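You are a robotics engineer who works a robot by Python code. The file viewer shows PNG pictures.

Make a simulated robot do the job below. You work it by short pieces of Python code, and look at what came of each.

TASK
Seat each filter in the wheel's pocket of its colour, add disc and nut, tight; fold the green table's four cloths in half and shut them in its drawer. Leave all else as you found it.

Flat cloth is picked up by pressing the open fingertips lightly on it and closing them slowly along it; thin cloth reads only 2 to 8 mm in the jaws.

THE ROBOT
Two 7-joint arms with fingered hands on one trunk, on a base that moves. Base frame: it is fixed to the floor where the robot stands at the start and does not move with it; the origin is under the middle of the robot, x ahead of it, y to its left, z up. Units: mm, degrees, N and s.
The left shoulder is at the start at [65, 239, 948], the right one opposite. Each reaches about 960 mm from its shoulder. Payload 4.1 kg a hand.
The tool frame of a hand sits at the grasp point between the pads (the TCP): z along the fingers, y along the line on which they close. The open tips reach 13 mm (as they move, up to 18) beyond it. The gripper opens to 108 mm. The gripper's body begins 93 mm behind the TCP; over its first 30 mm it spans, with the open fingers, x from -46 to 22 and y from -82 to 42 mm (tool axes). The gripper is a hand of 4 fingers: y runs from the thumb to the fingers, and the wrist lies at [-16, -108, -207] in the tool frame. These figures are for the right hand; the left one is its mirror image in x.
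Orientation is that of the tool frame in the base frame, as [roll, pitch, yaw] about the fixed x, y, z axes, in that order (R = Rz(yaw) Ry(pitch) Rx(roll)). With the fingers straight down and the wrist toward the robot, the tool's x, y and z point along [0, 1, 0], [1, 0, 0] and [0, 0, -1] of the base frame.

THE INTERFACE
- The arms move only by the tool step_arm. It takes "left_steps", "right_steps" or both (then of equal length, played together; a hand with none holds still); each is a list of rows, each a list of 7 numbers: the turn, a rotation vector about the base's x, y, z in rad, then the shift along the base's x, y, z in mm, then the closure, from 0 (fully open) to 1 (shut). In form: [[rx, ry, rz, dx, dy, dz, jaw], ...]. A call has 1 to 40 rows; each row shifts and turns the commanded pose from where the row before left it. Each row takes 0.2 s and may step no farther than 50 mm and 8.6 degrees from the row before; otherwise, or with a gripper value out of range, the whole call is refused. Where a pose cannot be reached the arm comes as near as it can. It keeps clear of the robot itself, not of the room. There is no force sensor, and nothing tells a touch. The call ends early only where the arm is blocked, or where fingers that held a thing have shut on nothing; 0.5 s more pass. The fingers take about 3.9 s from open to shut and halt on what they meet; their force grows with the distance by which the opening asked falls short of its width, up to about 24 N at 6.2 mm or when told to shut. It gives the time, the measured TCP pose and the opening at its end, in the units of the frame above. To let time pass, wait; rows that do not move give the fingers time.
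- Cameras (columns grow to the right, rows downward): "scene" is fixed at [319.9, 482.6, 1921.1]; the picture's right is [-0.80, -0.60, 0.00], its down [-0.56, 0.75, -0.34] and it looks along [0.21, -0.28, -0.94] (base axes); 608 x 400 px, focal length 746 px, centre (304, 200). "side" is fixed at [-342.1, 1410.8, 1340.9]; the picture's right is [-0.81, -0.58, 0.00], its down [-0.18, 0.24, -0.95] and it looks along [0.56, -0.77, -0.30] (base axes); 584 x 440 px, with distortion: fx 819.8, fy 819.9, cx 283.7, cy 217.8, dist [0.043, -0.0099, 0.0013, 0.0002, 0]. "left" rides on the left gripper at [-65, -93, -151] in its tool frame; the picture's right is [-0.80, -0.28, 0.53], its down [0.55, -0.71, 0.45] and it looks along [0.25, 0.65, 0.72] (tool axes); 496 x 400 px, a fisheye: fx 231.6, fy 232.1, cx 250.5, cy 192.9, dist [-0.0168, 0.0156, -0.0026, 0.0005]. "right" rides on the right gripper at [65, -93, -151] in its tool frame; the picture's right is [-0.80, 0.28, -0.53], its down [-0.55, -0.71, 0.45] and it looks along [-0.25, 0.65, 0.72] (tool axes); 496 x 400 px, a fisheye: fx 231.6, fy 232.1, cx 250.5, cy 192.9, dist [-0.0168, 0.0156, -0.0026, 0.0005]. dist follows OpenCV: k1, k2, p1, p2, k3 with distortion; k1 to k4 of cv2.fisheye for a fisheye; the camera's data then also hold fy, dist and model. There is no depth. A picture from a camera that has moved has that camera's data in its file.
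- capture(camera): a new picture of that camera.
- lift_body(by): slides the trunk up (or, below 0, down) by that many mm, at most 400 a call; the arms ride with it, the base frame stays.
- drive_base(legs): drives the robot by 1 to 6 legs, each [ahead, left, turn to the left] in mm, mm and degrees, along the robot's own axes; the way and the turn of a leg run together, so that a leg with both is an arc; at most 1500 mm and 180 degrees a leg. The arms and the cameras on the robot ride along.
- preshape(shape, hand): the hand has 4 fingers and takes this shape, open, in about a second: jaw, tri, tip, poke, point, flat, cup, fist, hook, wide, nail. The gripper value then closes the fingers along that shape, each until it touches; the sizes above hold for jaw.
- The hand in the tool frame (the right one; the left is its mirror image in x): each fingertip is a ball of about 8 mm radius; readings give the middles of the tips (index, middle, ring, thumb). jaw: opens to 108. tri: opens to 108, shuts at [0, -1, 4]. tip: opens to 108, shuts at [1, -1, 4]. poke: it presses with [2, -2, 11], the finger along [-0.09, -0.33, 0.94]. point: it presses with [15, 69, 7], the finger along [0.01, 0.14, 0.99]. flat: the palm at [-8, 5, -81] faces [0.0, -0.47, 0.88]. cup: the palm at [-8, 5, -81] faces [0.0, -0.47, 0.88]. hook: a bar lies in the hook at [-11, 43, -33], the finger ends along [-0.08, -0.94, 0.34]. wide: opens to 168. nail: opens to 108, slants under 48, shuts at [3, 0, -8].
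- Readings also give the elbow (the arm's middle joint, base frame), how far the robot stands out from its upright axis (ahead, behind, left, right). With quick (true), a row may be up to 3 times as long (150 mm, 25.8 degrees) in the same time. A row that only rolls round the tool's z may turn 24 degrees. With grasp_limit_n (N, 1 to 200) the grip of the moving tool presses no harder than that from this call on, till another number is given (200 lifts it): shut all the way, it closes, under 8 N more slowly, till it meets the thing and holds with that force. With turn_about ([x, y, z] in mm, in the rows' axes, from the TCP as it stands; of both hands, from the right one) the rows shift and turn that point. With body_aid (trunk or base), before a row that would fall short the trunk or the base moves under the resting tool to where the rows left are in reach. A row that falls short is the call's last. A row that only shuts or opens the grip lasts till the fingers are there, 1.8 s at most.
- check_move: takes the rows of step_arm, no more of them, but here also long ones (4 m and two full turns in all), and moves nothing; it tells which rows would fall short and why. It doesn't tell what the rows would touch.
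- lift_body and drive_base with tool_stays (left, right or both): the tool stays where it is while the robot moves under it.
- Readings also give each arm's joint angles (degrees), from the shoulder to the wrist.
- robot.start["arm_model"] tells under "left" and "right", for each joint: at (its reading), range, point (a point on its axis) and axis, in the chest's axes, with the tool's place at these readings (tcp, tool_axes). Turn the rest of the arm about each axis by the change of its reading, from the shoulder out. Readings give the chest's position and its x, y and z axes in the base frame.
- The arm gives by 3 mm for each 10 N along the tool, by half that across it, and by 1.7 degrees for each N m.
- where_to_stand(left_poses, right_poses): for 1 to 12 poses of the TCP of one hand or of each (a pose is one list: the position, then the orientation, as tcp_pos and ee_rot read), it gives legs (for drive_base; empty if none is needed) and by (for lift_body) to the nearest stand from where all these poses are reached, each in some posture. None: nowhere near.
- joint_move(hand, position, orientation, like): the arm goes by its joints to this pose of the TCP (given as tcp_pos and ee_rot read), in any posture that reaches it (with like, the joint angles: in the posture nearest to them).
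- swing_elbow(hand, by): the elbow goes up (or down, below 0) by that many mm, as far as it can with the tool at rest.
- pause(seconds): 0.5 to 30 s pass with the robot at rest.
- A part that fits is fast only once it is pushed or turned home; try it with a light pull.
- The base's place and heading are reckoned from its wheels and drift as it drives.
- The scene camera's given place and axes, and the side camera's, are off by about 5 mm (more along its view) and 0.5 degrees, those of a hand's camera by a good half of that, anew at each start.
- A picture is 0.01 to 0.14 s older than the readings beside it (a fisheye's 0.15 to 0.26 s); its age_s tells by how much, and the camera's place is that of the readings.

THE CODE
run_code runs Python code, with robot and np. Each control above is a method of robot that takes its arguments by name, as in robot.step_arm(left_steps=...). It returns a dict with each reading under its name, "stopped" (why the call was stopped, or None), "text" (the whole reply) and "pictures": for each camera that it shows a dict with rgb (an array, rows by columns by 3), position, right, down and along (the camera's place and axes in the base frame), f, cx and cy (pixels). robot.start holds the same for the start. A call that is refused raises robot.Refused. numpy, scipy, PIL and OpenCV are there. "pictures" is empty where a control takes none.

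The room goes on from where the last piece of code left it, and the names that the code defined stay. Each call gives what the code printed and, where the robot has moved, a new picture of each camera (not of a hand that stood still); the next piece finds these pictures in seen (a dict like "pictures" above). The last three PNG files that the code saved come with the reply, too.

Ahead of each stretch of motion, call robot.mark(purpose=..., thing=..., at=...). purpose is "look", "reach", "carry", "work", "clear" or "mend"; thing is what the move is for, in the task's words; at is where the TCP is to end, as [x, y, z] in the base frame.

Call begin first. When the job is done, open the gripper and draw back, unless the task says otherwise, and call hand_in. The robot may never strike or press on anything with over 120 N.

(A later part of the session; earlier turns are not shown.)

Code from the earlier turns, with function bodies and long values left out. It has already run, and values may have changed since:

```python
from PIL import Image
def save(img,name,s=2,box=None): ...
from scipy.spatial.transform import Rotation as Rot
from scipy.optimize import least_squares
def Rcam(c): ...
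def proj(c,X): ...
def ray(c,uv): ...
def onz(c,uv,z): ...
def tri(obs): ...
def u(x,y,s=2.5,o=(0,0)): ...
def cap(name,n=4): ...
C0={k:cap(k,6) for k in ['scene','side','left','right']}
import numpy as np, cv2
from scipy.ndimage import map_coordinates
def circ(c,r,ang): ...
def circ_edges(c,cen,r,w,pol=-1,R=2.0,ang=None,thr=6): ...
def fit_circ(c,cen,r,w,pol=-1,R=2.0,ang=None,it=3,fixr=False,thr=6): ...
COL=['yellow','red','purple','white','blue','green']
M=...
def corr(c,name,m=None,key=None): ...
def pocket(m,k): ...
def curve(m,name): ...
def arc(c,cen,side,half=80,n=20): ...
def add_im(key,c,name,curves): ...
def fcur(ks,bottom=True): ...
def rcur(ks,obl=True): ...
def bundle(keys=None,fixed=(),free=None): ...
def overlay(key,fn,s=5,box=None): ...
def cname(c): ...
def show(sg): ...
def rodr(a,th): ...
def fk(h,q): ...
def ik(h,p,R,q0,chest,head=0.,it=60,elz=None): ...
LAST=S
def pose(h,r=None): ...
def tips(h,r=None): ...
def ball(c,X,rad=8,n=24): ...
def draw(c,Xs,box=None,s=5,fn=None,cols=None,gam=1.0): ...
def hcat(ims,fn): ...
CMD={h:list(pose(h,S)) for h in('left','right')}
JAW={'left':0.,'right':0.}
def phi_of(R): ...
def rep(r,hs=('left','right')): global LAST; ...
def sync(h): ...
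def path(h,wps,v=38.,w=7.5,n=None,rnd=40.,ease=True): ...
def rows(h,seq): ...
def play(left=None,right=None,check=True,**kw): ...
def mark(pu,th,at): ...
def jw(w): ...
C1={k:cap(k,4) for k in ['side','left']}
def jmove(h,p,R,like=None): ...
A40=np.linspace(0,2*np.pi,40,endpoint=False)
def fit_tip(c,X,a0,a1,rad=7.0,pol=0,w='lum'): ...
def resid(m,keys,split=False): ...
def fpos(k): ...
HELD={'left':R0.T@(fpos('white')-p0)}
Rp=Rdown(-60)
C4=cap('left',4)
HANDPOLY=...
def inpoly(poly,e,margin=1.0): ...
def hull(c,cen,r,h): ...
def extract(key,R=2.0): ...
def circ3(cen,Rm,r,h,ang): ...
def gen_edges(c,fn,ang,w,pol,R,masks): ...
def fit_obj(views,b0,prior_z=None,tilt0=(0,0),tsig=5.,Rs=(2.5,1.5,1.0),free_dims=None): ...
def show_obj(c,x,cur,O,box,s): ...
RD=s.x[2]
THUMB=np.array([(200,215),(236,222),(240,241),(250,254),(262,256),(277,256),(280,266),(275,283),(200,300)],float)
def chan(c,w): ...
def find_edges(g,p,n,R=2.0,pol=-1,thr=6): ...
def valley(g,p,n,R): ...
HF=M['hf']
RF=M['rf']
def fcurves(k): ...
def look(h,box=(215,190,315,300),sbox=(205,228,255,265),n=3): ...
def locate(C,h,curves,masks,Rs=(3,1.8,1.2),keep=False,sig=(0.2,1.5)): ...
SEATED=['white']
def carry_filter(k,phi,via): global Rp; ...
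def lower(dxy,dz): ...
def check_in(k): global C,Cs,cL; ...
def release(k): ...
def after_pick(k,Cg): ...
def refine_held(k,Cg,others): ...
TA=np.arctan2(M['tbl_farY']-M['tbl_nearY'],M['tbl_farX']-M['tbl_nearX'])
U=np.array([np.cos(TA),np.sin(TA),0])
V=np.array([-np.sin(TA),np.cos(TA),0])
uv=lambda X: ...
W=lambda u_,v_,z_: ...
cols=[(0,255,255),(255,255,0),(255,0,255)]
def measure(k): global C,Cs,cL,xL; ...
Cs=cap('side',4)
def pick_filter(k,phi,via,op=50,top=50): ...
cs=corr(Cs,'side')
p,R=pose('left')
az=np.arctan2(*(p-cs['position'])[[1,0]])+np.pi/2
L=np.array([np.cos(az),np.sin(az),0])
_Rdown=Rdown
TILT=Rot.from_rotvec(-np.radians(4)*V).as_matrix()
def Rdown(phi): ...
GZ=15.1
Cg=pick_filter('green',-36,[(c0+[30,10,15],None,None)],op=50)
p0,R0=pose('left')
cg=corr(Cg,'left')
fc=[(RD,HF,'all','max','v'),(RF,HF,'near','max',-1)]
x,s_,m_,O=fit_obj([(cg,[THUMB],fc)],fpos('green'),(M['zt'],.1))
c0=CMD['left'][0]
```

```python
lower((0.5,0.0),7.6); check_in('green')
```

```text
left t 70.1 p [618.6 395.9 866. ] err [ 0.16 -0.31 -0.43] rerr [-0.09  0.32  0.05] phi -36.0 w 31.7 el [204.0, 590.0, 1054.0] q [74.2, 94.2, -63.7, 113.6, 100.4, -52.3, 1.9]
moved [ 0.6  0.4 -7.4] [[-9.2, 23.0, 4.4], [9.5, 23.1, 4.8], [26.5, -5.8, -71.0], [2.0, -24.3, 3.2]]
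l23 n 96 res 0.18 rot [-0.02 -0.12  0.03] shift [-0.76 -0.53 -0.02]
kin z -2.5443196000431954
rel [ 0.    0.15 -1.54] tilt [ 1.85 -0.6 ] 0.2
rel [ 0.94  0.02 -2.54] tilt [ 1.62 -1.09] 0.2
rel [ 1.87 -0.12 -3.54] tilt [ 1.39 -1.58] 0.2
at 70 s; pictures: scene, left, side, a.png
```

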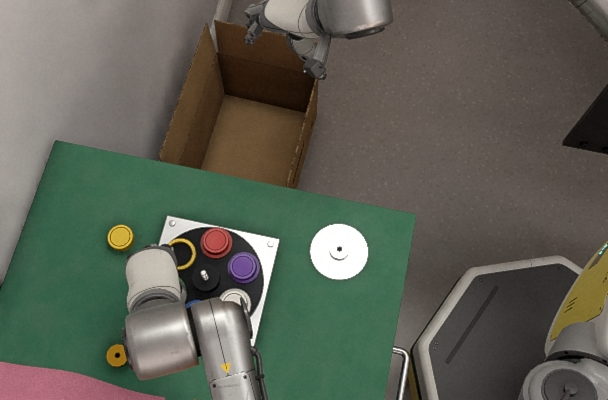

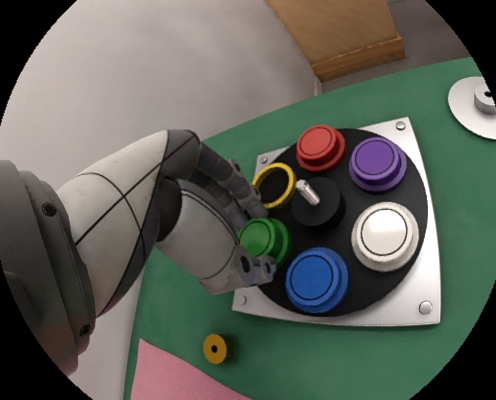

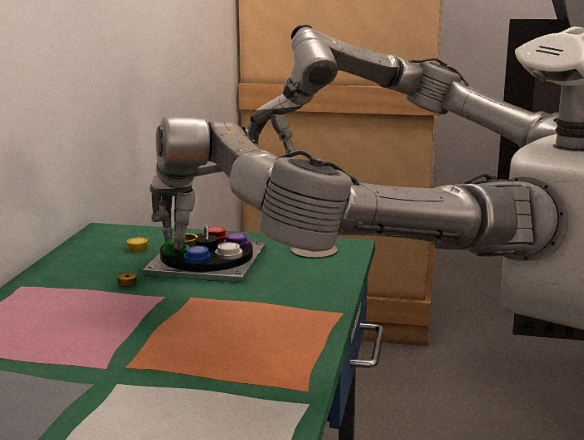

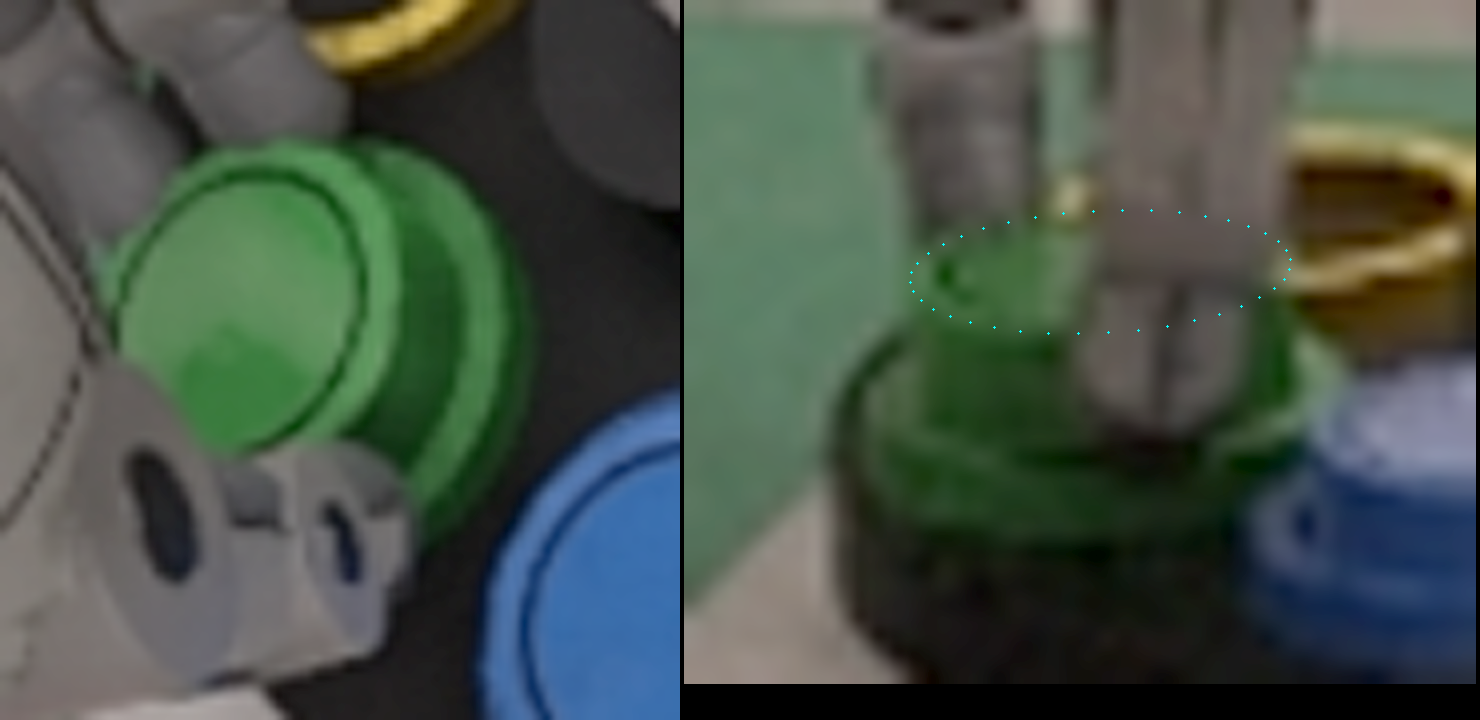

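```python
release('green')
Rdown=_Rdown; GZ=15.6
c0=CMD['left'][0]; mark('reach','yellow filter',fpos('yellow')+[0,0,GZ])
Cg=pick_filter('yellow',-36,[(c0+[30,-5,8],None,None)],op=52,top=45)
after_pick('yellow',Cg)
HELD['left']+=CMD['left'][1].T@np.array([-0.8,0,0.2])
c0=CMD['left'][0]
carry_filter('yellow',-36,[(c0+[0,0,50],None,None)])
rel=measure('yellow')
```

```text
left t 72.0 p [618.2 395.5 891.7] err [-0.24 -0.71  0.27] rerr [-0.09  0.32  0.05] phi -36.0 w 44.2 el [205.0, 588.0, 1059.0] q [76.3, 94.1, -62.0, 112.3, 102.4, -55.6, 1.5]
left t 74.1 p [738.1 374.7 837.5] err [ 0.26 -0.73 -0.34] rerr [-0.06 -0.08 -0.2 ] phi -36.2 w 51.3 el [323.0, 536.0, 1019.0] q [78.1, 74.0, -66.0, 87.2, 101.5, -57.9, -6.5]
left t 75.4 p [738.1 374.9 837.6] err [ 0.26 -0.53 -0.24] rerr [-0.12 -0.16 -0.2 ] phi -36.2 w 31.5 el [323.0, 536.0, 1019.0] q [78.1, 74.0, -66.0, 87.3, 101.5, -57.9, -6.4]
[[-9.3, 22.8, 4.3], [8.7, 22.9, 4.3], [26.4, -8.6, -65.6], [2.0, -23.8, 3.4]]
shift on table [ 2.13 -0.52  0.01] [-0.83 -0.04] 0.2 in tool [ 1.12  2.35 15.36]
left t 77.1 p [641.1 343.7 874.5] err [-0.38 -1.32 -0.19] rerr [-0.3  0.1  0. ] phi -36.0 w 31.7 el [252.0, 572.0, 1050.0] q [78.7, 86.6, -64.7, 110.7, 99.7, -56.7, 8.0]
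l24 n 120 res 0.13 rot [-0.01  0.05 -0.11] shift [ 0.33 -0.04 -3.3 ]
free [-2.3  -0.84  5.03] [0.57 1.65] 0.21 ray [-0.7   0.03  1.  ]
rel [-3.12 -0.8   6.2 ] side near top/bottom [186.12 229.48] [186.45 237.14]
rel [-2.42 -0.83  5.2 ] side near top/bottom [185.86 229.93] [186.19 237.58]
rel [-1.72 -0.86  4.2 ] side near top/bottom [185.61 230.38] [185.93 238.02]
at 77 s; pictures: scene, left, side, b.png, a.png
```

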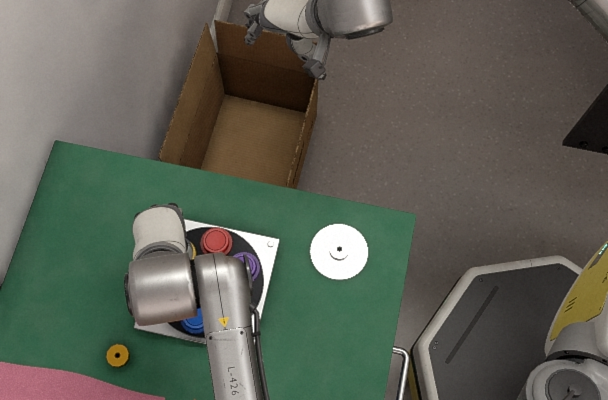

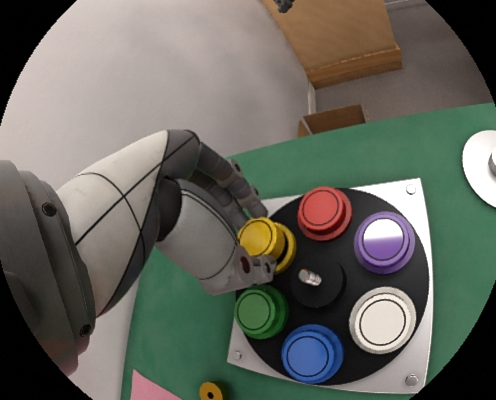

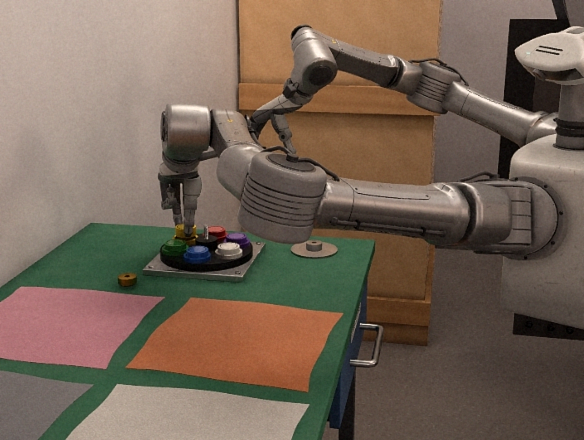

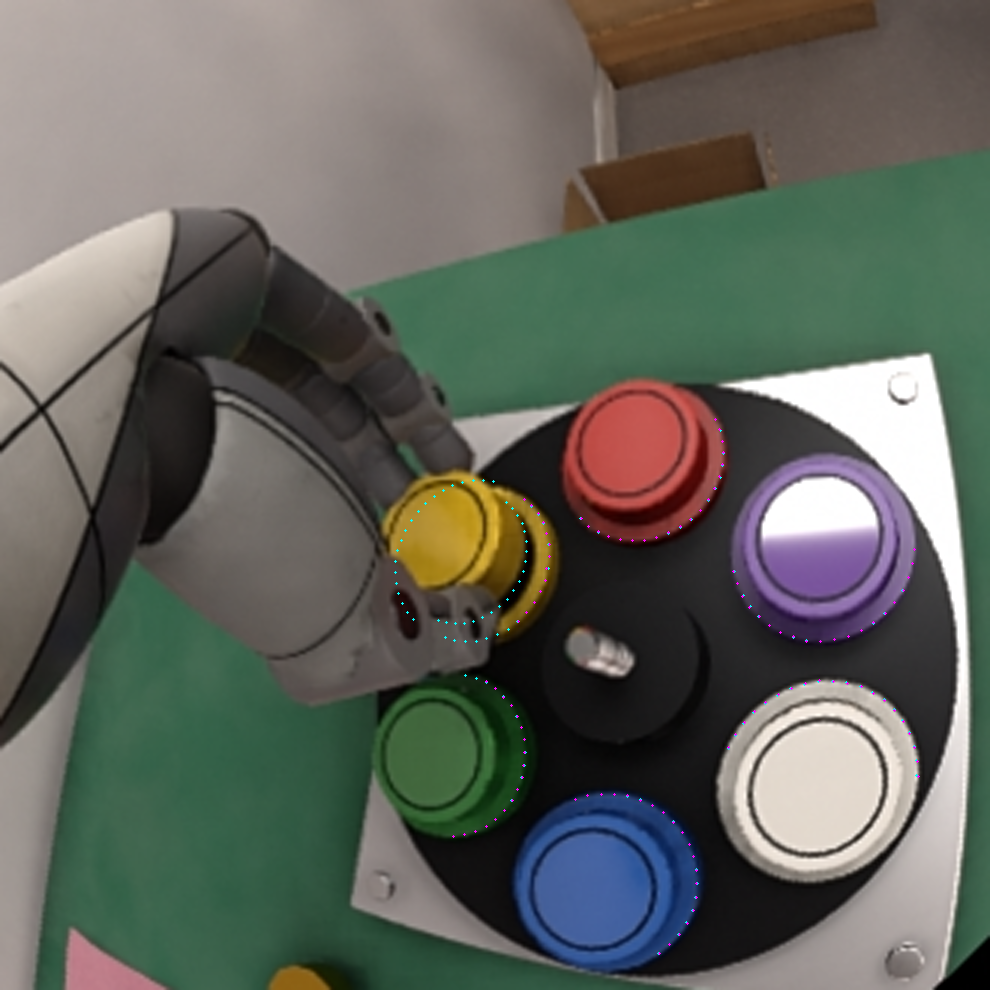

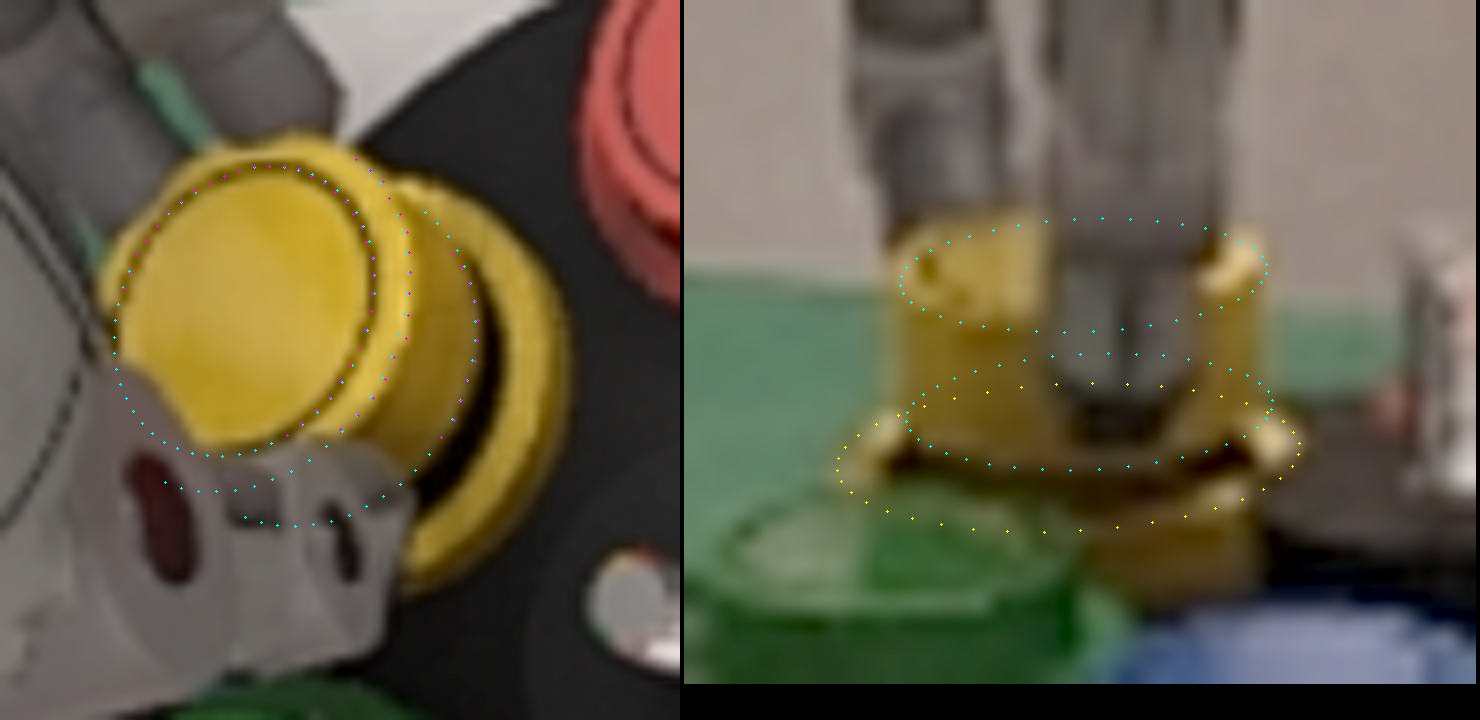

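```python
c=corr(C,'left'); p,R=pose('left'); b=p+R@HELD['left']; pk=pocket(M,'yellow')
rc_=[(M['ri'],0,'near','max',1),(M['ro'],0,'near','max',-1),(M['ro'],0,'far','max',-1)]
xr,s_,m_,Or=fit_obj([(c,[HANDPOLY,hull(c,b,19.5,15)],rc_)],pk+[1,0,0],(pk[2],.05),tsig=.1,Rs=(2,1.2,1)); print('ring',xr[:3]-pk,m_)
fc=[(RD,HF,'all','max','v'),(RF,HF,'near','max',-1),(RF,0,'near','max',-1)]
for z in (6.2,5.2,4.2):
    x,s_,m_,O=fit_obj([(c,[THUMB],fc)],b,(pk[2]+z,.05)); print(x[:3]-xr[:3],x[3:],m_)
Image.fromarray(show_obj(c,xr,rc_,Or,(225,200,310,290),9)).save('a.png')
```

```text
ring [-1.93  0.48 -0.  ] 0.1412791413875628
[ 1.21 -1.47  6.2 ] [0.09 0.62] 0.254958623571831
[ 2.07 -1.59  5.2 ] [0.14 0.04] 0.2302152745999019
[ 2.93 -1.71  4.2 ] [ 0.14 -0.55] 0.254700410980039
at 77 s; pictures: a.png
```

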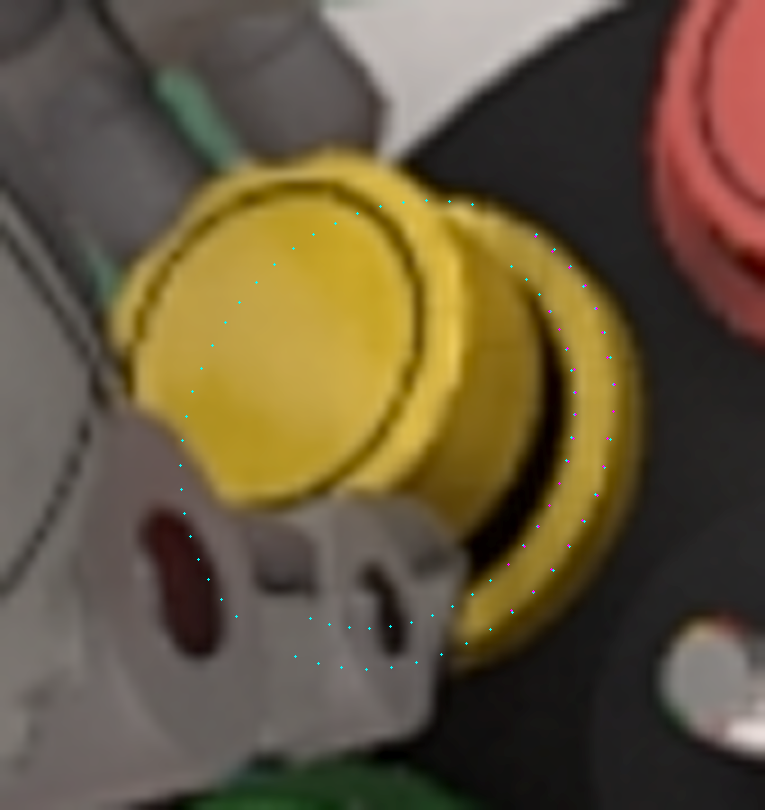

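```python
# plate edges, taken from the earlier well-fitted pictures
def line_edges(c,A,B,w='lum',pol=0,R=2.,n=30,masks=(),inside=None):
    t=np.linspace(0.06,0.94,n); X=A+np.outer(t,B-A); p=proj(c,X); d=proj(c,X+(B-A)*1e-3)-p; d/=np.linalg.norm(d,axis=1,keepdims=True); nn=np.c_[d[:,1],-d[:,0]]
    if inside is not None: nn*=np.sign(((p-proj(c,X+(inside-X)*0.01))*nn).sum(1))[:,None]
    e,ok,b=find_edges(chan(c,w),p,nn,R,pol,20)
    for m in masks: ok&=~inpoly(m,e)
    if c.get('model')=='fisheye': ok&=np.hypot(e[:,0]-250,e[:,1]-195)<245
    return e[ok],nn[ok],t[ok]
def plate_c(q):
    a=q[2]; ex=np.array([np.cos(a),np.sin(a),0]); ey=np.array([-ex[1],ex[0],0]); c_=np.array([q[0],q[1],q[4]])
    return [c_+q[3]*(sx*ex+sy*ey) for sx,sy in((1,1),(-1,1),(-1,-1),(1,-1))]
PL=np.array([M['wx'],M['wy'],TA,88.,M['zp']])
refs=[(corr(C0['scene'],'scene'),[]),(corr(C1['left'],'left',key='l1'),[HANDPOLY+[5,25]]),(corr(C0['left'],'left',key='l0'),[]),(corr(C4,'left',key='l4'),[HANDPOLY])]
WH=lambda c:hull(c,np.array([M['wx'],M['wy'],M['zr']-20]),86,22)
for R in (3,1.5,1.2):
    O=[]
    for c_,ms in refs:
        K=plate_c(PL)
        for i in range(4): O.append((c_,i,*line_edges(c_,K[i],K[(i+1)%4],'lum',-1,R,masks=ms+[WH(c_)],inside=np.r_[PL[:2],PL[4]])))
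    def f(q):
        K=plate_c(q); return np.concatenate([((proj(c_,K[i]+np.outer(t,K[(i+1)%4]-K[i]))-e)*n).sum(1) for c_,i,e,n,t in O if len(e)])
    s=least_squares(f,PL,loss='cauchy',f_scale=.2,x_scale=[1,1,.01,1,1]); PL=s.x
print(PL,np.degrees(PL[2]),np.median(np.abs(s.fun)),len(s.fun))
def locate2(C,masks,h='left',circles=(),Rs=(2.5,1.5,1.1),sig=(0.12,1.0)):
    c=corr(C,h); x=np.zeros(6); sc_=np.r_[[np.radians(sig[0])]*3,[sig[1]]*3]; K=plate_c(PL)
    def cam(x):
        d=dict(c); R2=Rcam(c)@Rot.from_rotvec(x[:3]*sc_[:3]).as_matrix().T; d['right'],d['down'],d['along']=R2
        tp=pose(h)[0]; d['position']=tp+Rot.from_rotvec(x[:3]*sc_[:3]).as_matrix()@(c['position']-tp)+x[3:]*sc_[3:]; return d
    for R in Rs:
        cc=cam(x); Xs=[];E=[];N=[]
        for i in range(4):
            e,n,t=line_edges(cc,K[i],K[(i+1)%4],'lum',-1,R,masks=masks+[WH(cc)],inside=np.r_[PL[:2],PL[4]])
            Xs.append(K[i]+np.outer(t,K[(i+1)%4]-K[i]));E.append(e);N.append(n)
        for cen,r,side,w,pol in circles:
            e,n,a=gen_edges(cc,lambda a,d:circ(cen,r+d,a),arc(cc,cen,side),w,pol,R,masks)
            ok=np.hypot(e[:,0]-250,e[:,1]-195)<245; Xs.append(circ(cen,r,a[ok]));E.append(e[ok]);N.append(n[ok])
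        Xs,E,N=map(np.concatenate,(Xs,E,N))
        raw=lambda x:((proj(cam(x),Xs)-E)*N).sum(1)
        s=least_squares(lambda x:np.r_[(lambda r:np.sign(r)*np.sqrt(np.log1p((r/.25)**2))*.5)(raw(x)),x],x); x=s.x
    print('locate n',len(E),'res',np.median(np.abs(raw(x))).round(2),'rot',np.degrees(x[:3]*sc_[:3]),'tcp shift',x[3:]*sc_[3:])
    return cam(x),x[3:]*sc_[3:],E
cL,sh,E=locate2(C,[HANDPOLY,hull(c,b,19.5,15)],circles=[(pk,M['ri'],'near','lum',1),(pk,M['ro'],'near','lum',-1),(*curve(M,'dt:'),'all','lum',-1)])
fc=[(RD,HF,'all','lum','v'),(RF,HF,'near','lum',-1),(RF,0,'near','lum',-1)]
for z in (6.2,5.2,4.2):
    x,s_,m_,O=fit_obj([(cL,[THUMB],fc)],b+sh,(pk[2]+z,.05)); print(x[:3]-pk,x[3:],m_)
K=plate_c(PL)
draw(cL,[K[i]+np.outer(np.linspace(0,1,40),K[(i+1)%4]-K[i]) for i in range(4)]+[circ(pocket(M,k),M['ro'],A40) for k in COL]+[circ(pk,M['ri'],A40)],(215,165,445,400),5,'a.png')
```

```text
[586.32 350.77   0.42  89.06 832.17] 23.95038444242036 0.17546712587028937 312
locate n 87 res 0.19 rot [ 0.12 -0.05 -0.04] tcp shift [ 0.5  -0.02  2.54]
[ 1.96 -1.34  6.2 ] [-0.04 -0.86] 0.2386537743451084
[ 2.86 -1.45  5.2 ] [-0.14 -1.47] 0.23239259077048646
[ 3.71 -1.61  4.2 ] [-0.33 -2.03] 0.2181956194712789
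at 77 s; pictures: a.png
```

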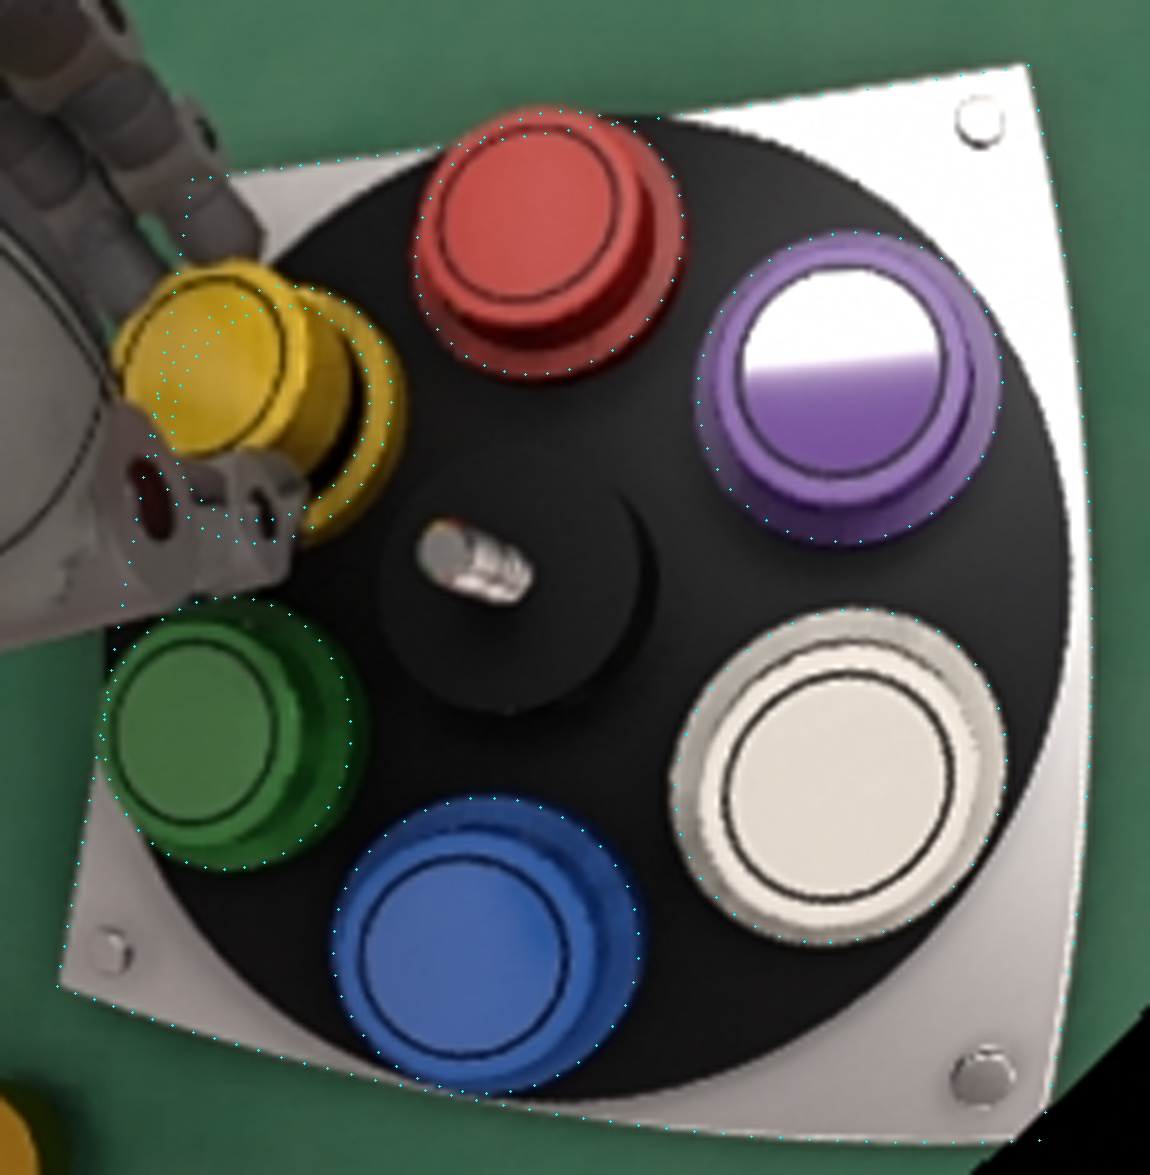

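```python
cs=corr(Cs,'side'); print(np.arange(168,203)); print((Cs['f32'][222:246,168:203]@[.5,.5,0]).round().astype(int))
print((C1['side']['f32'][231:246,168:203]@[.5,.5,0]).round().astype(int))
for nm,cen,r_ in [('top',pk+[0,0,5.2+HF],RF),('bot',pk+[0,0,5.2],RF),('ring o',pk,M['ro']),('ring i',pk,M['ri'])]:
    q=proj(cs,circ(cen,r_,np.linspace(0,6.283,400))); print(nm,q.min(0),q.max(0))
```

```text
[168 169 170 171 172 173 174 175 176 177 178 179 180 181 182 183 184 185 186 187 188 189 190 191 192 193 194 195 196 197 198 199 200 201 202]
[[126 128 129 127 130 135  97  41  40  49  61  78  74  58  70  80  56  68  68  65  60  57  64  64  64  60  95 119 117 117 116 119 118 116 116]
 [126 127 127 128 129 133 109  48  38  47  52  60  69  62  75  83  58  61  62  59  57  58  58  58  57  54  96 119 117 116 116 117 115 116 116]
 [126 126 129 127 127 129 116  50  37  70  80  84  88  98 116 105  66  55  55  52  52  53  51  52  52  48 109 121 116 114 114 115 116 117 116]
 [126 127 126 127 126 126 121  54  89 116 103 119 114 123 130 112  60  43  41  41  44  45  42  42  40  46 144 161 118 116 114 114 117 116 114]
 [127 128 128 128 129 129 131 107 133  76 123 129 126 126 135 111  52  41  37  38  34  33  36  35  34  71 170 177 119 117 115 113 115 115 115]
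 [ 92  99 106 110 119 121 124 121 136  89 110 125 128 128 136 106  55  58  49  46  35  36  50  53  75 152 162 104 118 117 115 115 114 114 117]
 [ 81  82  81  78  79  80  84  95 110 125 107  94 121 121 135 104  56  57  56  50  32  37  53  61  63  92  93  90 116 114 114 115 115 112 116]
 [ 81  81  80  79  78  82  85  96  87  84  90  96 104  92  99  80  54  58  60  56  27  43  60  63  61  73  84  89 100  94  98  98  97  95 101]
 [ 80  77  78  79  79  81  82  92  86  83  82  72  66  62  63  58  53  61  61  56  25  40  53  63  63  76  85  86  93  87  86  84  85  82  86]
 [ 79  80  80  80  79  80  81  93  85  81  80  71  64  62  61  55  52  61  62  56  29  43  57  61  63  72  82  80  90  84  80  82  78  77  80]
 [ 80  80  80  79  80  79  83  96  86  81  81  75  68  65  62  53  39  54  61  56  34  51  58  54  49  72  77  77  89  83  80  80  79  81  81]
 [ 80  80  82  82  82  80  83  96  81  77  76  71  66  62  62  56  35  24  36  38  31  43  39  29  47  70  71  73  77  69  68  69  64  65  73]
 [ 82  83  84  82  84  83  84  96  78  74  72  68  63  61  57  54  42  26   9  12  14  16  18  34  62  68  70  78  70  42  37  40  36  37  58]
 [ 84  86  84  84  84  83 110 147  79  70  70  66  59  56  52  51  46  24  11  12  10   8  16  54  67  68  75 113 143  87  39  41  41  39  49]
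 [ 83  83  80  82  82  85 124 116  37  64  65  67  58  52  52  50  47  28  13  12  15  12  33  60  59  47  26  87 175 141  63  39  36  35  36]
 [ 81  81  80  79  86  97  86  32   6  17  22  33  38  50  48  43  44  41  36  34  37  39  40  27  17   7   4  25 109  78  40  39  39  38  36]
 [ 82  80  82  82  97 103  77  28  20  22  20  18  18  23  21  20  21  21  19  18  19  17  21  18  14  27  48  44  38  36  38  40  40  40  38]
 [ 84  81  72  64  70  74  63  49  48  50  45  35  27  28  25  21  20  17  13  15  14  12  16  26  52  96 121  55  36  38  38  38  37  40  38]
 [ 65  67  81  80  76  76  60  56  56  59  54  63  65  65  41  31  38  25  21  22  28  37  47  53  68  74  65  30  30  38  37  38  40  42  41]
 [ 78  94  95  90  84  77  59  47  46  46  40  51  61  63  58  38  44  46  42  38  39  40  39  39  40  42  48  26   5  13  24  36  40  42  41]
 [ 96  96  98  93  89  79  55  47  46  47  42  42  45  46  59  42  38  39  27  32  33  34  37  39  40  42  45  28   5   1   1   3   8  10  19]
 [ 88 102 106  98  97  76  49  49  48  47  50  48  43  47  45  51  47  29  26  32  34  35  39  41  42  41  39  26   5   0   1   2   2   1   2]
 [ 72  80  77  81  83  69  47  40  43  45  47  46  53  53  48  42  28  19  34  32  31  31  33  31  31  32  29  22   2   0   0   0   2   0   1]
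 [ 58  66  73  81  81  72  66  62  65  66  64  63  63  29  26  20  15  17  56  55  32  18  20  18  21  23  23  20  21  21  21  22  23   7   7]]
[[ 78  80  81  79  79  82  83  82  82  83  82  83  83  83  83  85  83  84  86  89  88  87  86  89  88  87  86  88  88  87  87  84  84  85  86]
 [ 79  79  79  79  80  83  82  84  82  83  82  84  84  85  84  84  88  90  91  91  89  87  86  88  86  85  85  87  89  88  88  87  85  85  88]
 [ 79  80  79  81  81  80  81  83  84  84  88 101 109 119 122 120 132 135 142 140 138 125 122 120 118 104  86  78  79  76  73  74  68  68  77]
 [ 81  82  81  85  84  80  80  86 115 135 144 147 135 119 121 114 108  98 106 104 101  99 105 104 144 165 147 127  76  42  37  41  36  37  64]
 [ 83  84  81  84  84  86 118 157 176 140  97  92  82  61  59  54  48  44  44  42  40  37  36  37  59  77 124 184 167 102  42  44  47  43  53]
 [ 81  80  79  81  92 151 183 144  76  70  68  71  74  66  63  57  50  44  44  43  42  40  38  39  41  39  45 122 205 168  70  40  42  41  40]
 [ 80  81  80  80 128 190 157  82  66  72  73  74  77  66  61  55  50  46  43  42  42  39  39  39  43  42  38  55 138  95  39  39  42  43  43]
 [ 84  81  80  80 124 190 158  84  68  71  67  60  61  50  46  44  41  42  41  43  39  38  39  36  40  59  82  70  47  42  42  44  42  43  43]
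 [ 86  85  84  66  70 157 179 146 102  78  47  38  45  41  43  40  37  40  35  36  38  41  42  65  89 131 151  66  42  43  42  43  44  43  42]
 [ 85  69  43  32  48  77 107 148 158 168 140 116  93  80  82  64  61  73  71  77 101 122 142 153 129 100  72  35  34  44  44  42  44  43  41]
 [ 44  21  20  29  45  62  55  52  50  59  99 139 180 178 176 174 168 165 159 134 116  92  52  48  50  50  49  29   7  18  30  42  44  43  44]
 [ 20  23  26  29  35  62  61  52  51  48  41  36  38  32  35  37  38  40  42  42  42  43  42  46  52  52  50  32   5   5   5   4   8   9  20]
 [ 31  45  50  56  55  76  76  76  82  86  73  73  73  66  65  62  54  36  34  35  42  44  47  50  54  48  41  31   6   4   3   3   1   3   3]
 [ 77  76  66  49  42  42  40  40  42  42  43  45  47  58  62  91 108  92  70  45  39  42  44  41  40  36  28  26   7   5   1   2   2   2   3]
 [ 36  30  27  17  16  14  13  13  20  13  12  13  11  10  13  25  52  98 118  98  55  32  33  32  30  32  28  27   6   3   2   2   1   2   4]]
top [174.23 223.54] [194.62 229.85]
bot [174.58 231.02] [194.91 237.49]
ring o [172.01 232.81] [197.7  241.07]
ring i [174.15 233.48] [195.57 240.36]
at 77 s; pictures: none, as the robot has not moved
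```

```python
Cc=cap('scene',1)
zs_=M['zr']-M['hr']
for cam_,nm in ((c,'nominal'),(cL,'plate')):
    print(nm); D=[]
    for k in SEATED:
        s0=np.r_[pocket(M,k)[:2],zs_]; b0=s0.copy()
        xs,s_,m_,O=fit_obj([(cam_,[],[(RD,HF,'all','lum','v')])],b0,(zs_,.05),tsig=.1,Rs=(3.5,2,1.2)); 
        xf,s_,m2,O=fit_obj([(cam_,[],[(RD,HF,'all','lum','v')])],xs[:3],(zs_,5),tsig=.1,Rs=(1.5,1.2))
        print('  ',k,xs[:3]-s0,round(m_,2),'free',xf[:3]-s0,round(m2,2)); D.append(xs[:3]-s0)
    xs,s_,m_,O=fit_obj([(cam_,[THUMB],[(RD,HF,'all','lum','v')])],b,(pk[2]+5.2,.05),tsig=.1)
    xf,s_,m2,O=fit_obj([(cam_,[THUMB],[(RD,HF,'all','lum','v')])],xs[:3],(pk[2]+5.2,5),tsig=.1)
    print('  held',xs[:3]-pk,m_,'free',xf[:3]-pk,m2,'mean seated',np.mean(D,0))
# profile through the near side of the ring
dirn=(c['position']-pk)*[1,1,0]; dirn/=np.linalg.norm(dirn); ss=np.arange(8,34,1.)
q=proj(c,pk+np.outer(ss,dirn)); print(ss); print(map_coordinates(C['f32']@[.3,.59,.11],[q[:,1],q[:,0]],order=3).round())
```

```text
nominal
   white [-0.69  0.78 -0.01] 0.14 free [-0.7   0.83 -0.91] 0.04
   purple [0.24 1.05 0.  ] 0.07 free [0.22 1.1  0.21] 0.08
   blue [-0.93 -0.54 -0.01] 0.17 free [-0.66 -0.08 -1.54] 0.06
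   red [-0.07 -0.05 -0.01] 0.21 free [ 0.84 -0.66 -2.05] 0.07
   green [-1.34 -0.23 -0.01] 0.17 free [-0.46  0.24 -1.74] 0.07
  held [ 0.36 -0.95  5.2 ] 0.08569832057700462 free [ 0.72 -1.02  4.69] 0.07524242006513884 mean seated [-0.56  0.2  -0.01]
plate
   white [-0.21  1.01  0.01] 0.2 free [-0.18  0.93  1.56] 0.04
   purple [0.98 0.67 0.01] 0.24 free [0.71 1.16 2.52] 0.08
   blue [0.09 0.34 0.01] 0.13 free [-0.11 -0.01  1.1 ] 0.06
   red [ 1.49 -0.73  0.  ] 0.07 free [ 1.35 -0.64  0.32] 0.07
   green [0.56 0.53 0.  ] 0.11 free [0.08 0.26 0.93] 0.06
  held [ 2.68 -1.33  5.2 ] 0.1443499261146906 free [ 1.3  -1.05  7.12] 0.07811894343737733 mean seated [0.58 0.36 0.01]
[ 8.  9. 10. 11. 12. 13. 14. 15. 16. 17. 18. 19. 20. 21. 22. 23. 24. 25. 26. 27. 28. 29. 30. 31. 32. 33.]
[ 60.  64.  68.  67.  67.  66.  67.  68.  55.  19.   2.   2.   6.  39.  98. 117. 121. 108.  62.  39.  41.  29.  15.  16.  16.  16.]
at 77 s; pictures: none, as the robot has not moved
```

```python
lower((-1.2,1.3),8.6)
C=cap('left',3); Cs=cap('side',3); p,R=pose('left'); b=p+R@HELD['left']; c=corr(C,'left')
xs,s_,m_,O=fit_obj([(c,[THUMB],[(RD,HF,'all','lum','v')])],b,(b[2],.05),tsig=3); print(xs[:3]-pk,xs[3:])
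cs=corr(Cs,'side'); q=proj(cs,b)[0]
hcat([draw(c,[],(225,200,310,290),8,gam=.7),draw(cs,[circ(np.r_[pk[:2],b[2]+HF],RF,A40)],(q[0]-22,q[1]-22,q[0]+22,q[1]+16),18,gam=.7)],'a.png')
```

```text
left t 78.4 p [641.  345.3 868.4] err [ 0.72 -1.02  2.31] rerr [-0.28 -0.04 -0.1 ] phi -36.1 w 31.2 el [251.0, 573.0, 1048.0] q [78.0, 86.7, -64.8, 110.8, 99.3, -55.9, 7.7]
moved [-0.1  1.6 -6.1] [[-9.3, 22.8, 4.3], [10.3, 22.6, 4.8], [27.4, -4.7, -70.6], [0.5, -23.1, 3.3]]
[ 0.6   0.48 -0.79] [-0.52  1.63]
at 78 s; pictures: scene, left, side, a.png
```

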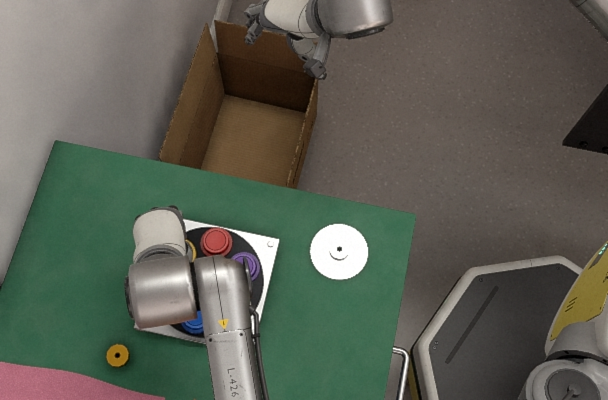

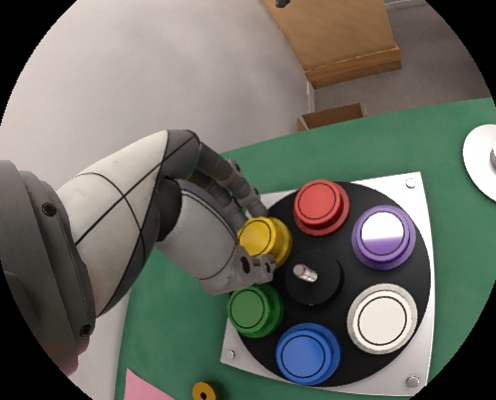

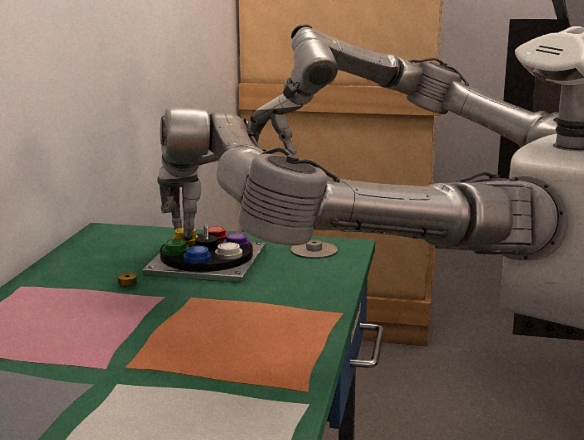

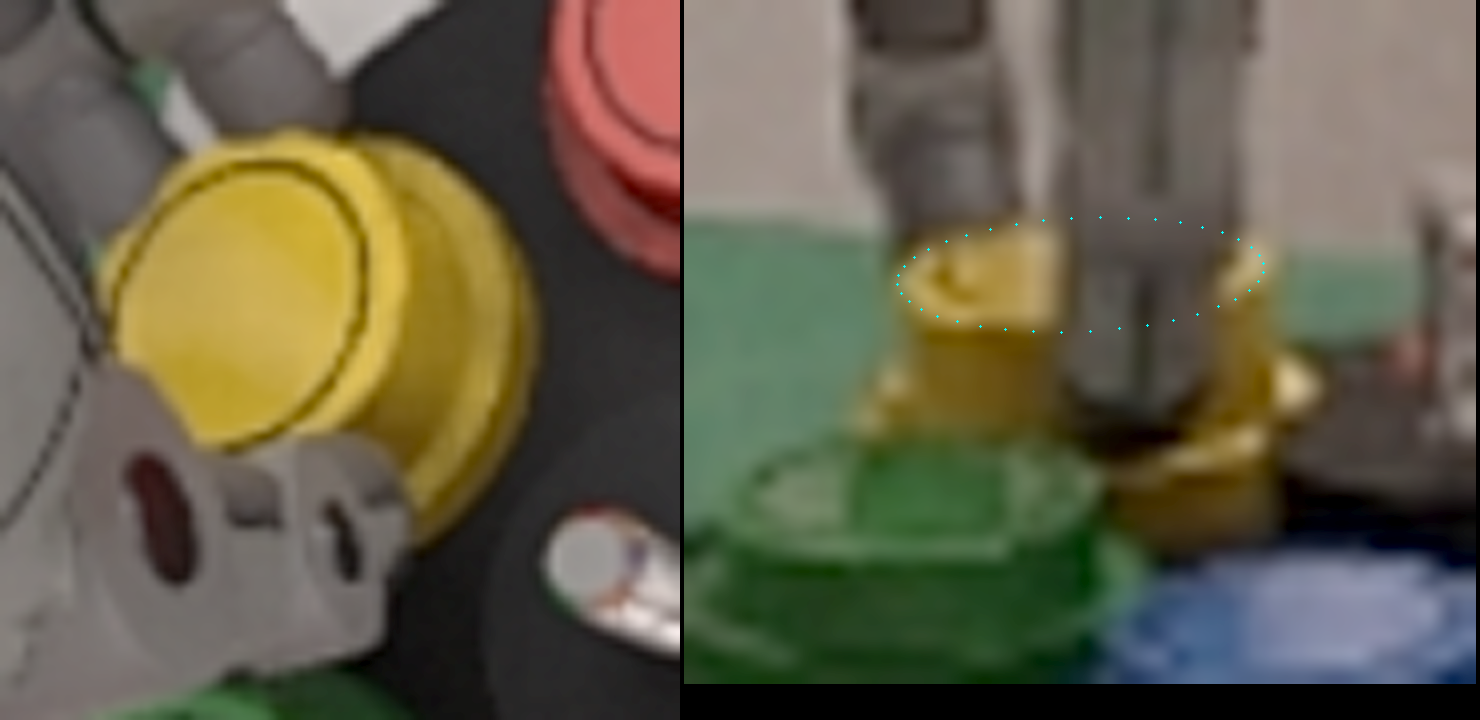

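```python
C=cap('left',6); c=corr(C,'left'); g_=C['f32']@[.3,.59,.11]
a0=np.arctan2(*(c['position']-pk)[[1,0]]); ss=np.arange(10,31,1.); print(np.degrees(a0)); print('     ',ss)
for da in (-100,-85,-70,-50,-25,0,20,35):
    a=a0-np.radians(-da); q=proj(c,pk+np.outer(ss,[np.cos(a),np.sin(a),0])); print(round(np.degrees(a)),map_coordinates(g_,[q[:,1],q[:,0]],order=3).round())
# top view of the ring plane
s_=12; n_=70*s_; gx,gy=np.meshgrid((np.arange(n_)-n_/2)/s_,(np.arange(n_)-n_/2)/s_)
def rect(c,cen):
    q=proj(c,np.c_[cen[0]+gx.ravel(),cen[1]-gy.ravel(),np.full(gx.size,cen[2])]).astype(np.float32).reshape(n_,n_,2)
    im=cv2.remap(c['rgb'],q[...,0],q[...,1],cv2.INTER_CUBIC)
    for r_ in (19.7,23.65):
        for a in np.linspace(0,6.283,60): cv2.circle(im,(int(n_/2+r_*s_*np.cos(a)),int(n_/2+r_*s_*np.sin(a))),1,(0,0,255),-1)
    return im
hcat([rect(c,pk),rect(c,pk+[0,0,HF])],'a.png')
for k in SEATED:
    s0=np.r_[pocket(M,k)[:2],zs_]; xs,s2,m_,O=fit_obj([(c,[],[(RD,HF,'all','lum','v')])],s0,(zs_,5),tsig=.1,Rs=(3.5,2,1.2)); print(k,xs[:3]-s0)
xs,s2,m_,O=fit_obj([(c,[THUMB],[(RD,HF,'all','lum','v')])],b,(b[2],5),tsig=3); print(xs[:3]-pk,xs[3:])
```

```text
177.41642351345666
      [10. 11. 12. 13. 14. 15. 16. 17. 18. 19. 20. 21. 22. 23. 24. 25. 26. 27. 28. 29. 30.]
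77 [137. 141. 140. 132.  81.  63.  73.  75.  79.  82.  84.  66.  26.  13.  15.  16.  16.  15.  26.  47.  69.]
92 [117.  62.  64.  92.  94.  73.  66.  64.  56.  49.  51.  67.  81.  83.  80.  68.  52.  41.  38.  52.  73.]
107 [ 98. 107. 104. 101. 102.  83.  59.  52.  48.  37.  34.  73.  84.  85.  83.  84.  84.  83.  83.  82.  80.]
127 [120.  77.  76.  81.  82.  83.  84.  79.  60.  45.  53.  87.  82.  76.  73.  73.  78.  82.  82.  84.  86.]
152 [85. 49. 47. 56. 65. 68. 68. 62. 57. 48. 44. 44. 51. 51. 43. 42. 41. 19.  7.  7.  8.]
177 [ 95.  72.  72.  72.  71.  70.  68.  66.  66.  75.  90. 104. 105.  83.  53.  48.  49.  26.  14.  16.  16.]
197 [114.  92.  91.  91.  89.  88.  88.  87.  86.  98. 109. 112. 108.  82.  55.  52.  45.  26.  19.  21.  21.]
212 [143. 100.  94.  92.  90.  90.  89.  86.  86.  94. 104. 107. 108.  88.  67.  58.  32.  21.  21.  22.  22.]
white [0.1  1.12 1.82]
purple [0.94 1.45 3.09]
blue [0.15 0.15 1.78]
red [ 1.36 -0.35  1.41]
green [0.21 0.36 2.1 ]
[ 0.37  0.53 -0.51] [-0.43  1.74]
at 78 s; pictures: a.png
```

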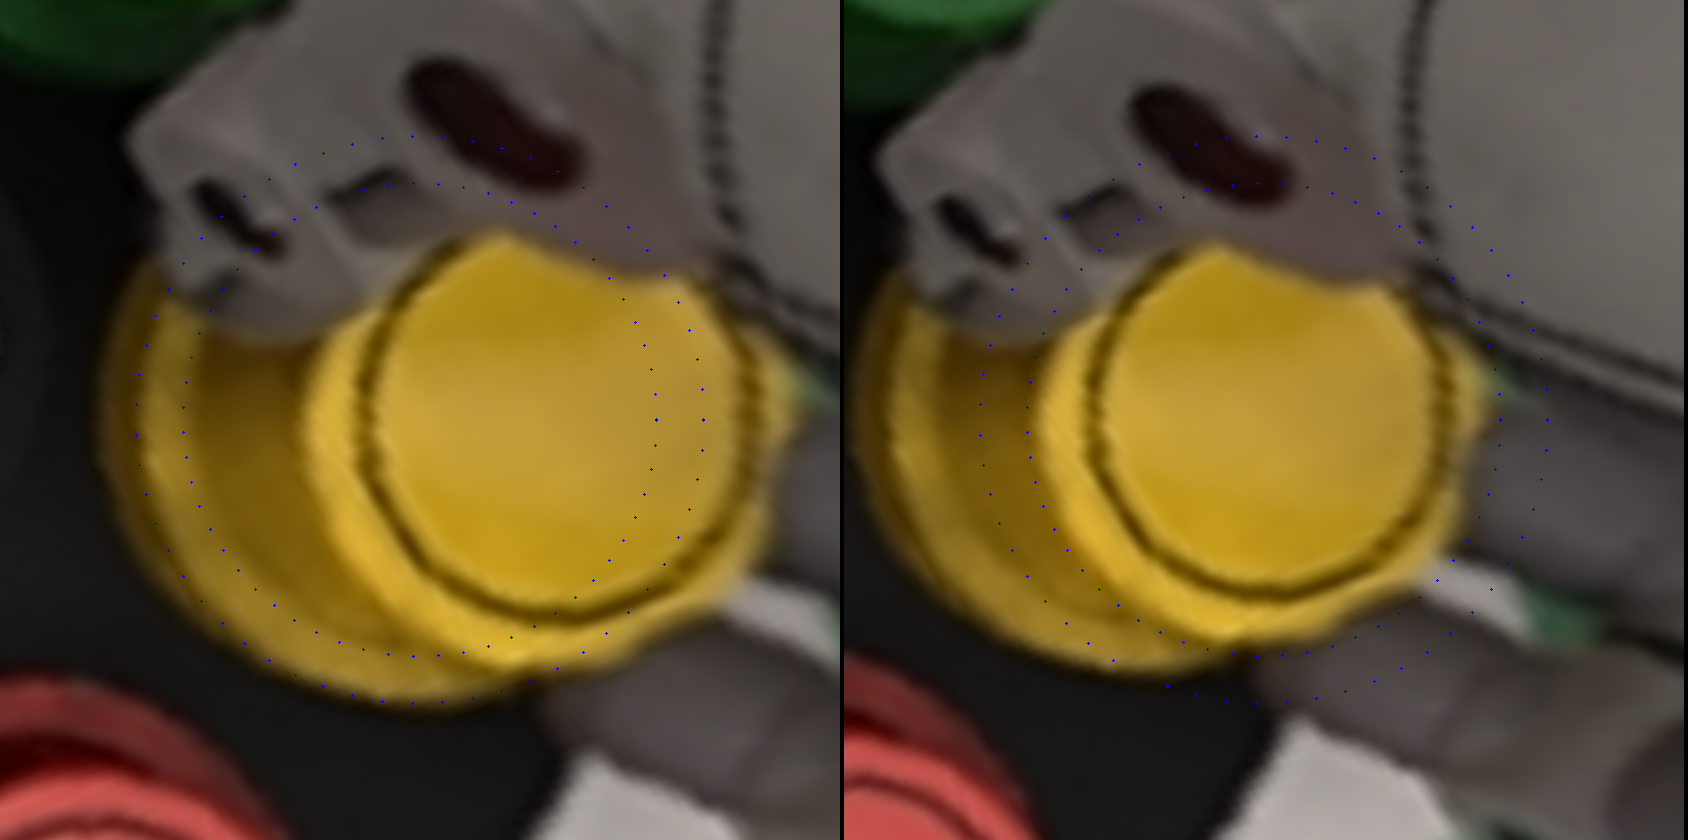

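```python
c0=CMD['left'][0].copy(); J=JAW['left']
r=play(left=[(c0+[0.3,0,3.3],Rp,J),(c0+[1.5,0,3.6],Rp,J),(c0+[1.5,0,1.5],Rp,J),(c0+[1.5,0,-0.6],Rp,J)])
C=cap('left',3); Cs=cap('side',3); p,R=pose('left'); b=p+R@HELD['left']; c=corr(C,'left')
xs,s2,m_,O=fit_obj([(c,[THUMB],[(RD,HF,'all','lum','v')])],b,(b[2],.05),tsig=3); print(xs[:3]-pk,xs[3:])
cs=corr(Cs,'side'); q=proj(cs,b)[0]
hcat([draw(c,[],(225,200,310,290),8,gam=.7),draw(cs,[circ(np.r_[pk[:2],b[2]+HF],RF,A40)],(q[0]-22,q[1]-22,q[0]+22,q[1]+16),18,gam=.7)],'a.png')
```

```text
left t 79.7 p [641.6 345.7 866.2] err [-0.18 -0.62  0.71] rerr [-0.3  0.1 -0.1] phi -36.1 w 31.5 el [252.0, 573.0, 1047.0] q [77.7, 86.6, -64.8, 110.7, 99.2, -55.8, 7.7]
[ 0.83  1.08 -2.99] [-0.17  0.28]
at 80 s; pictures: scene, side, a.png
```

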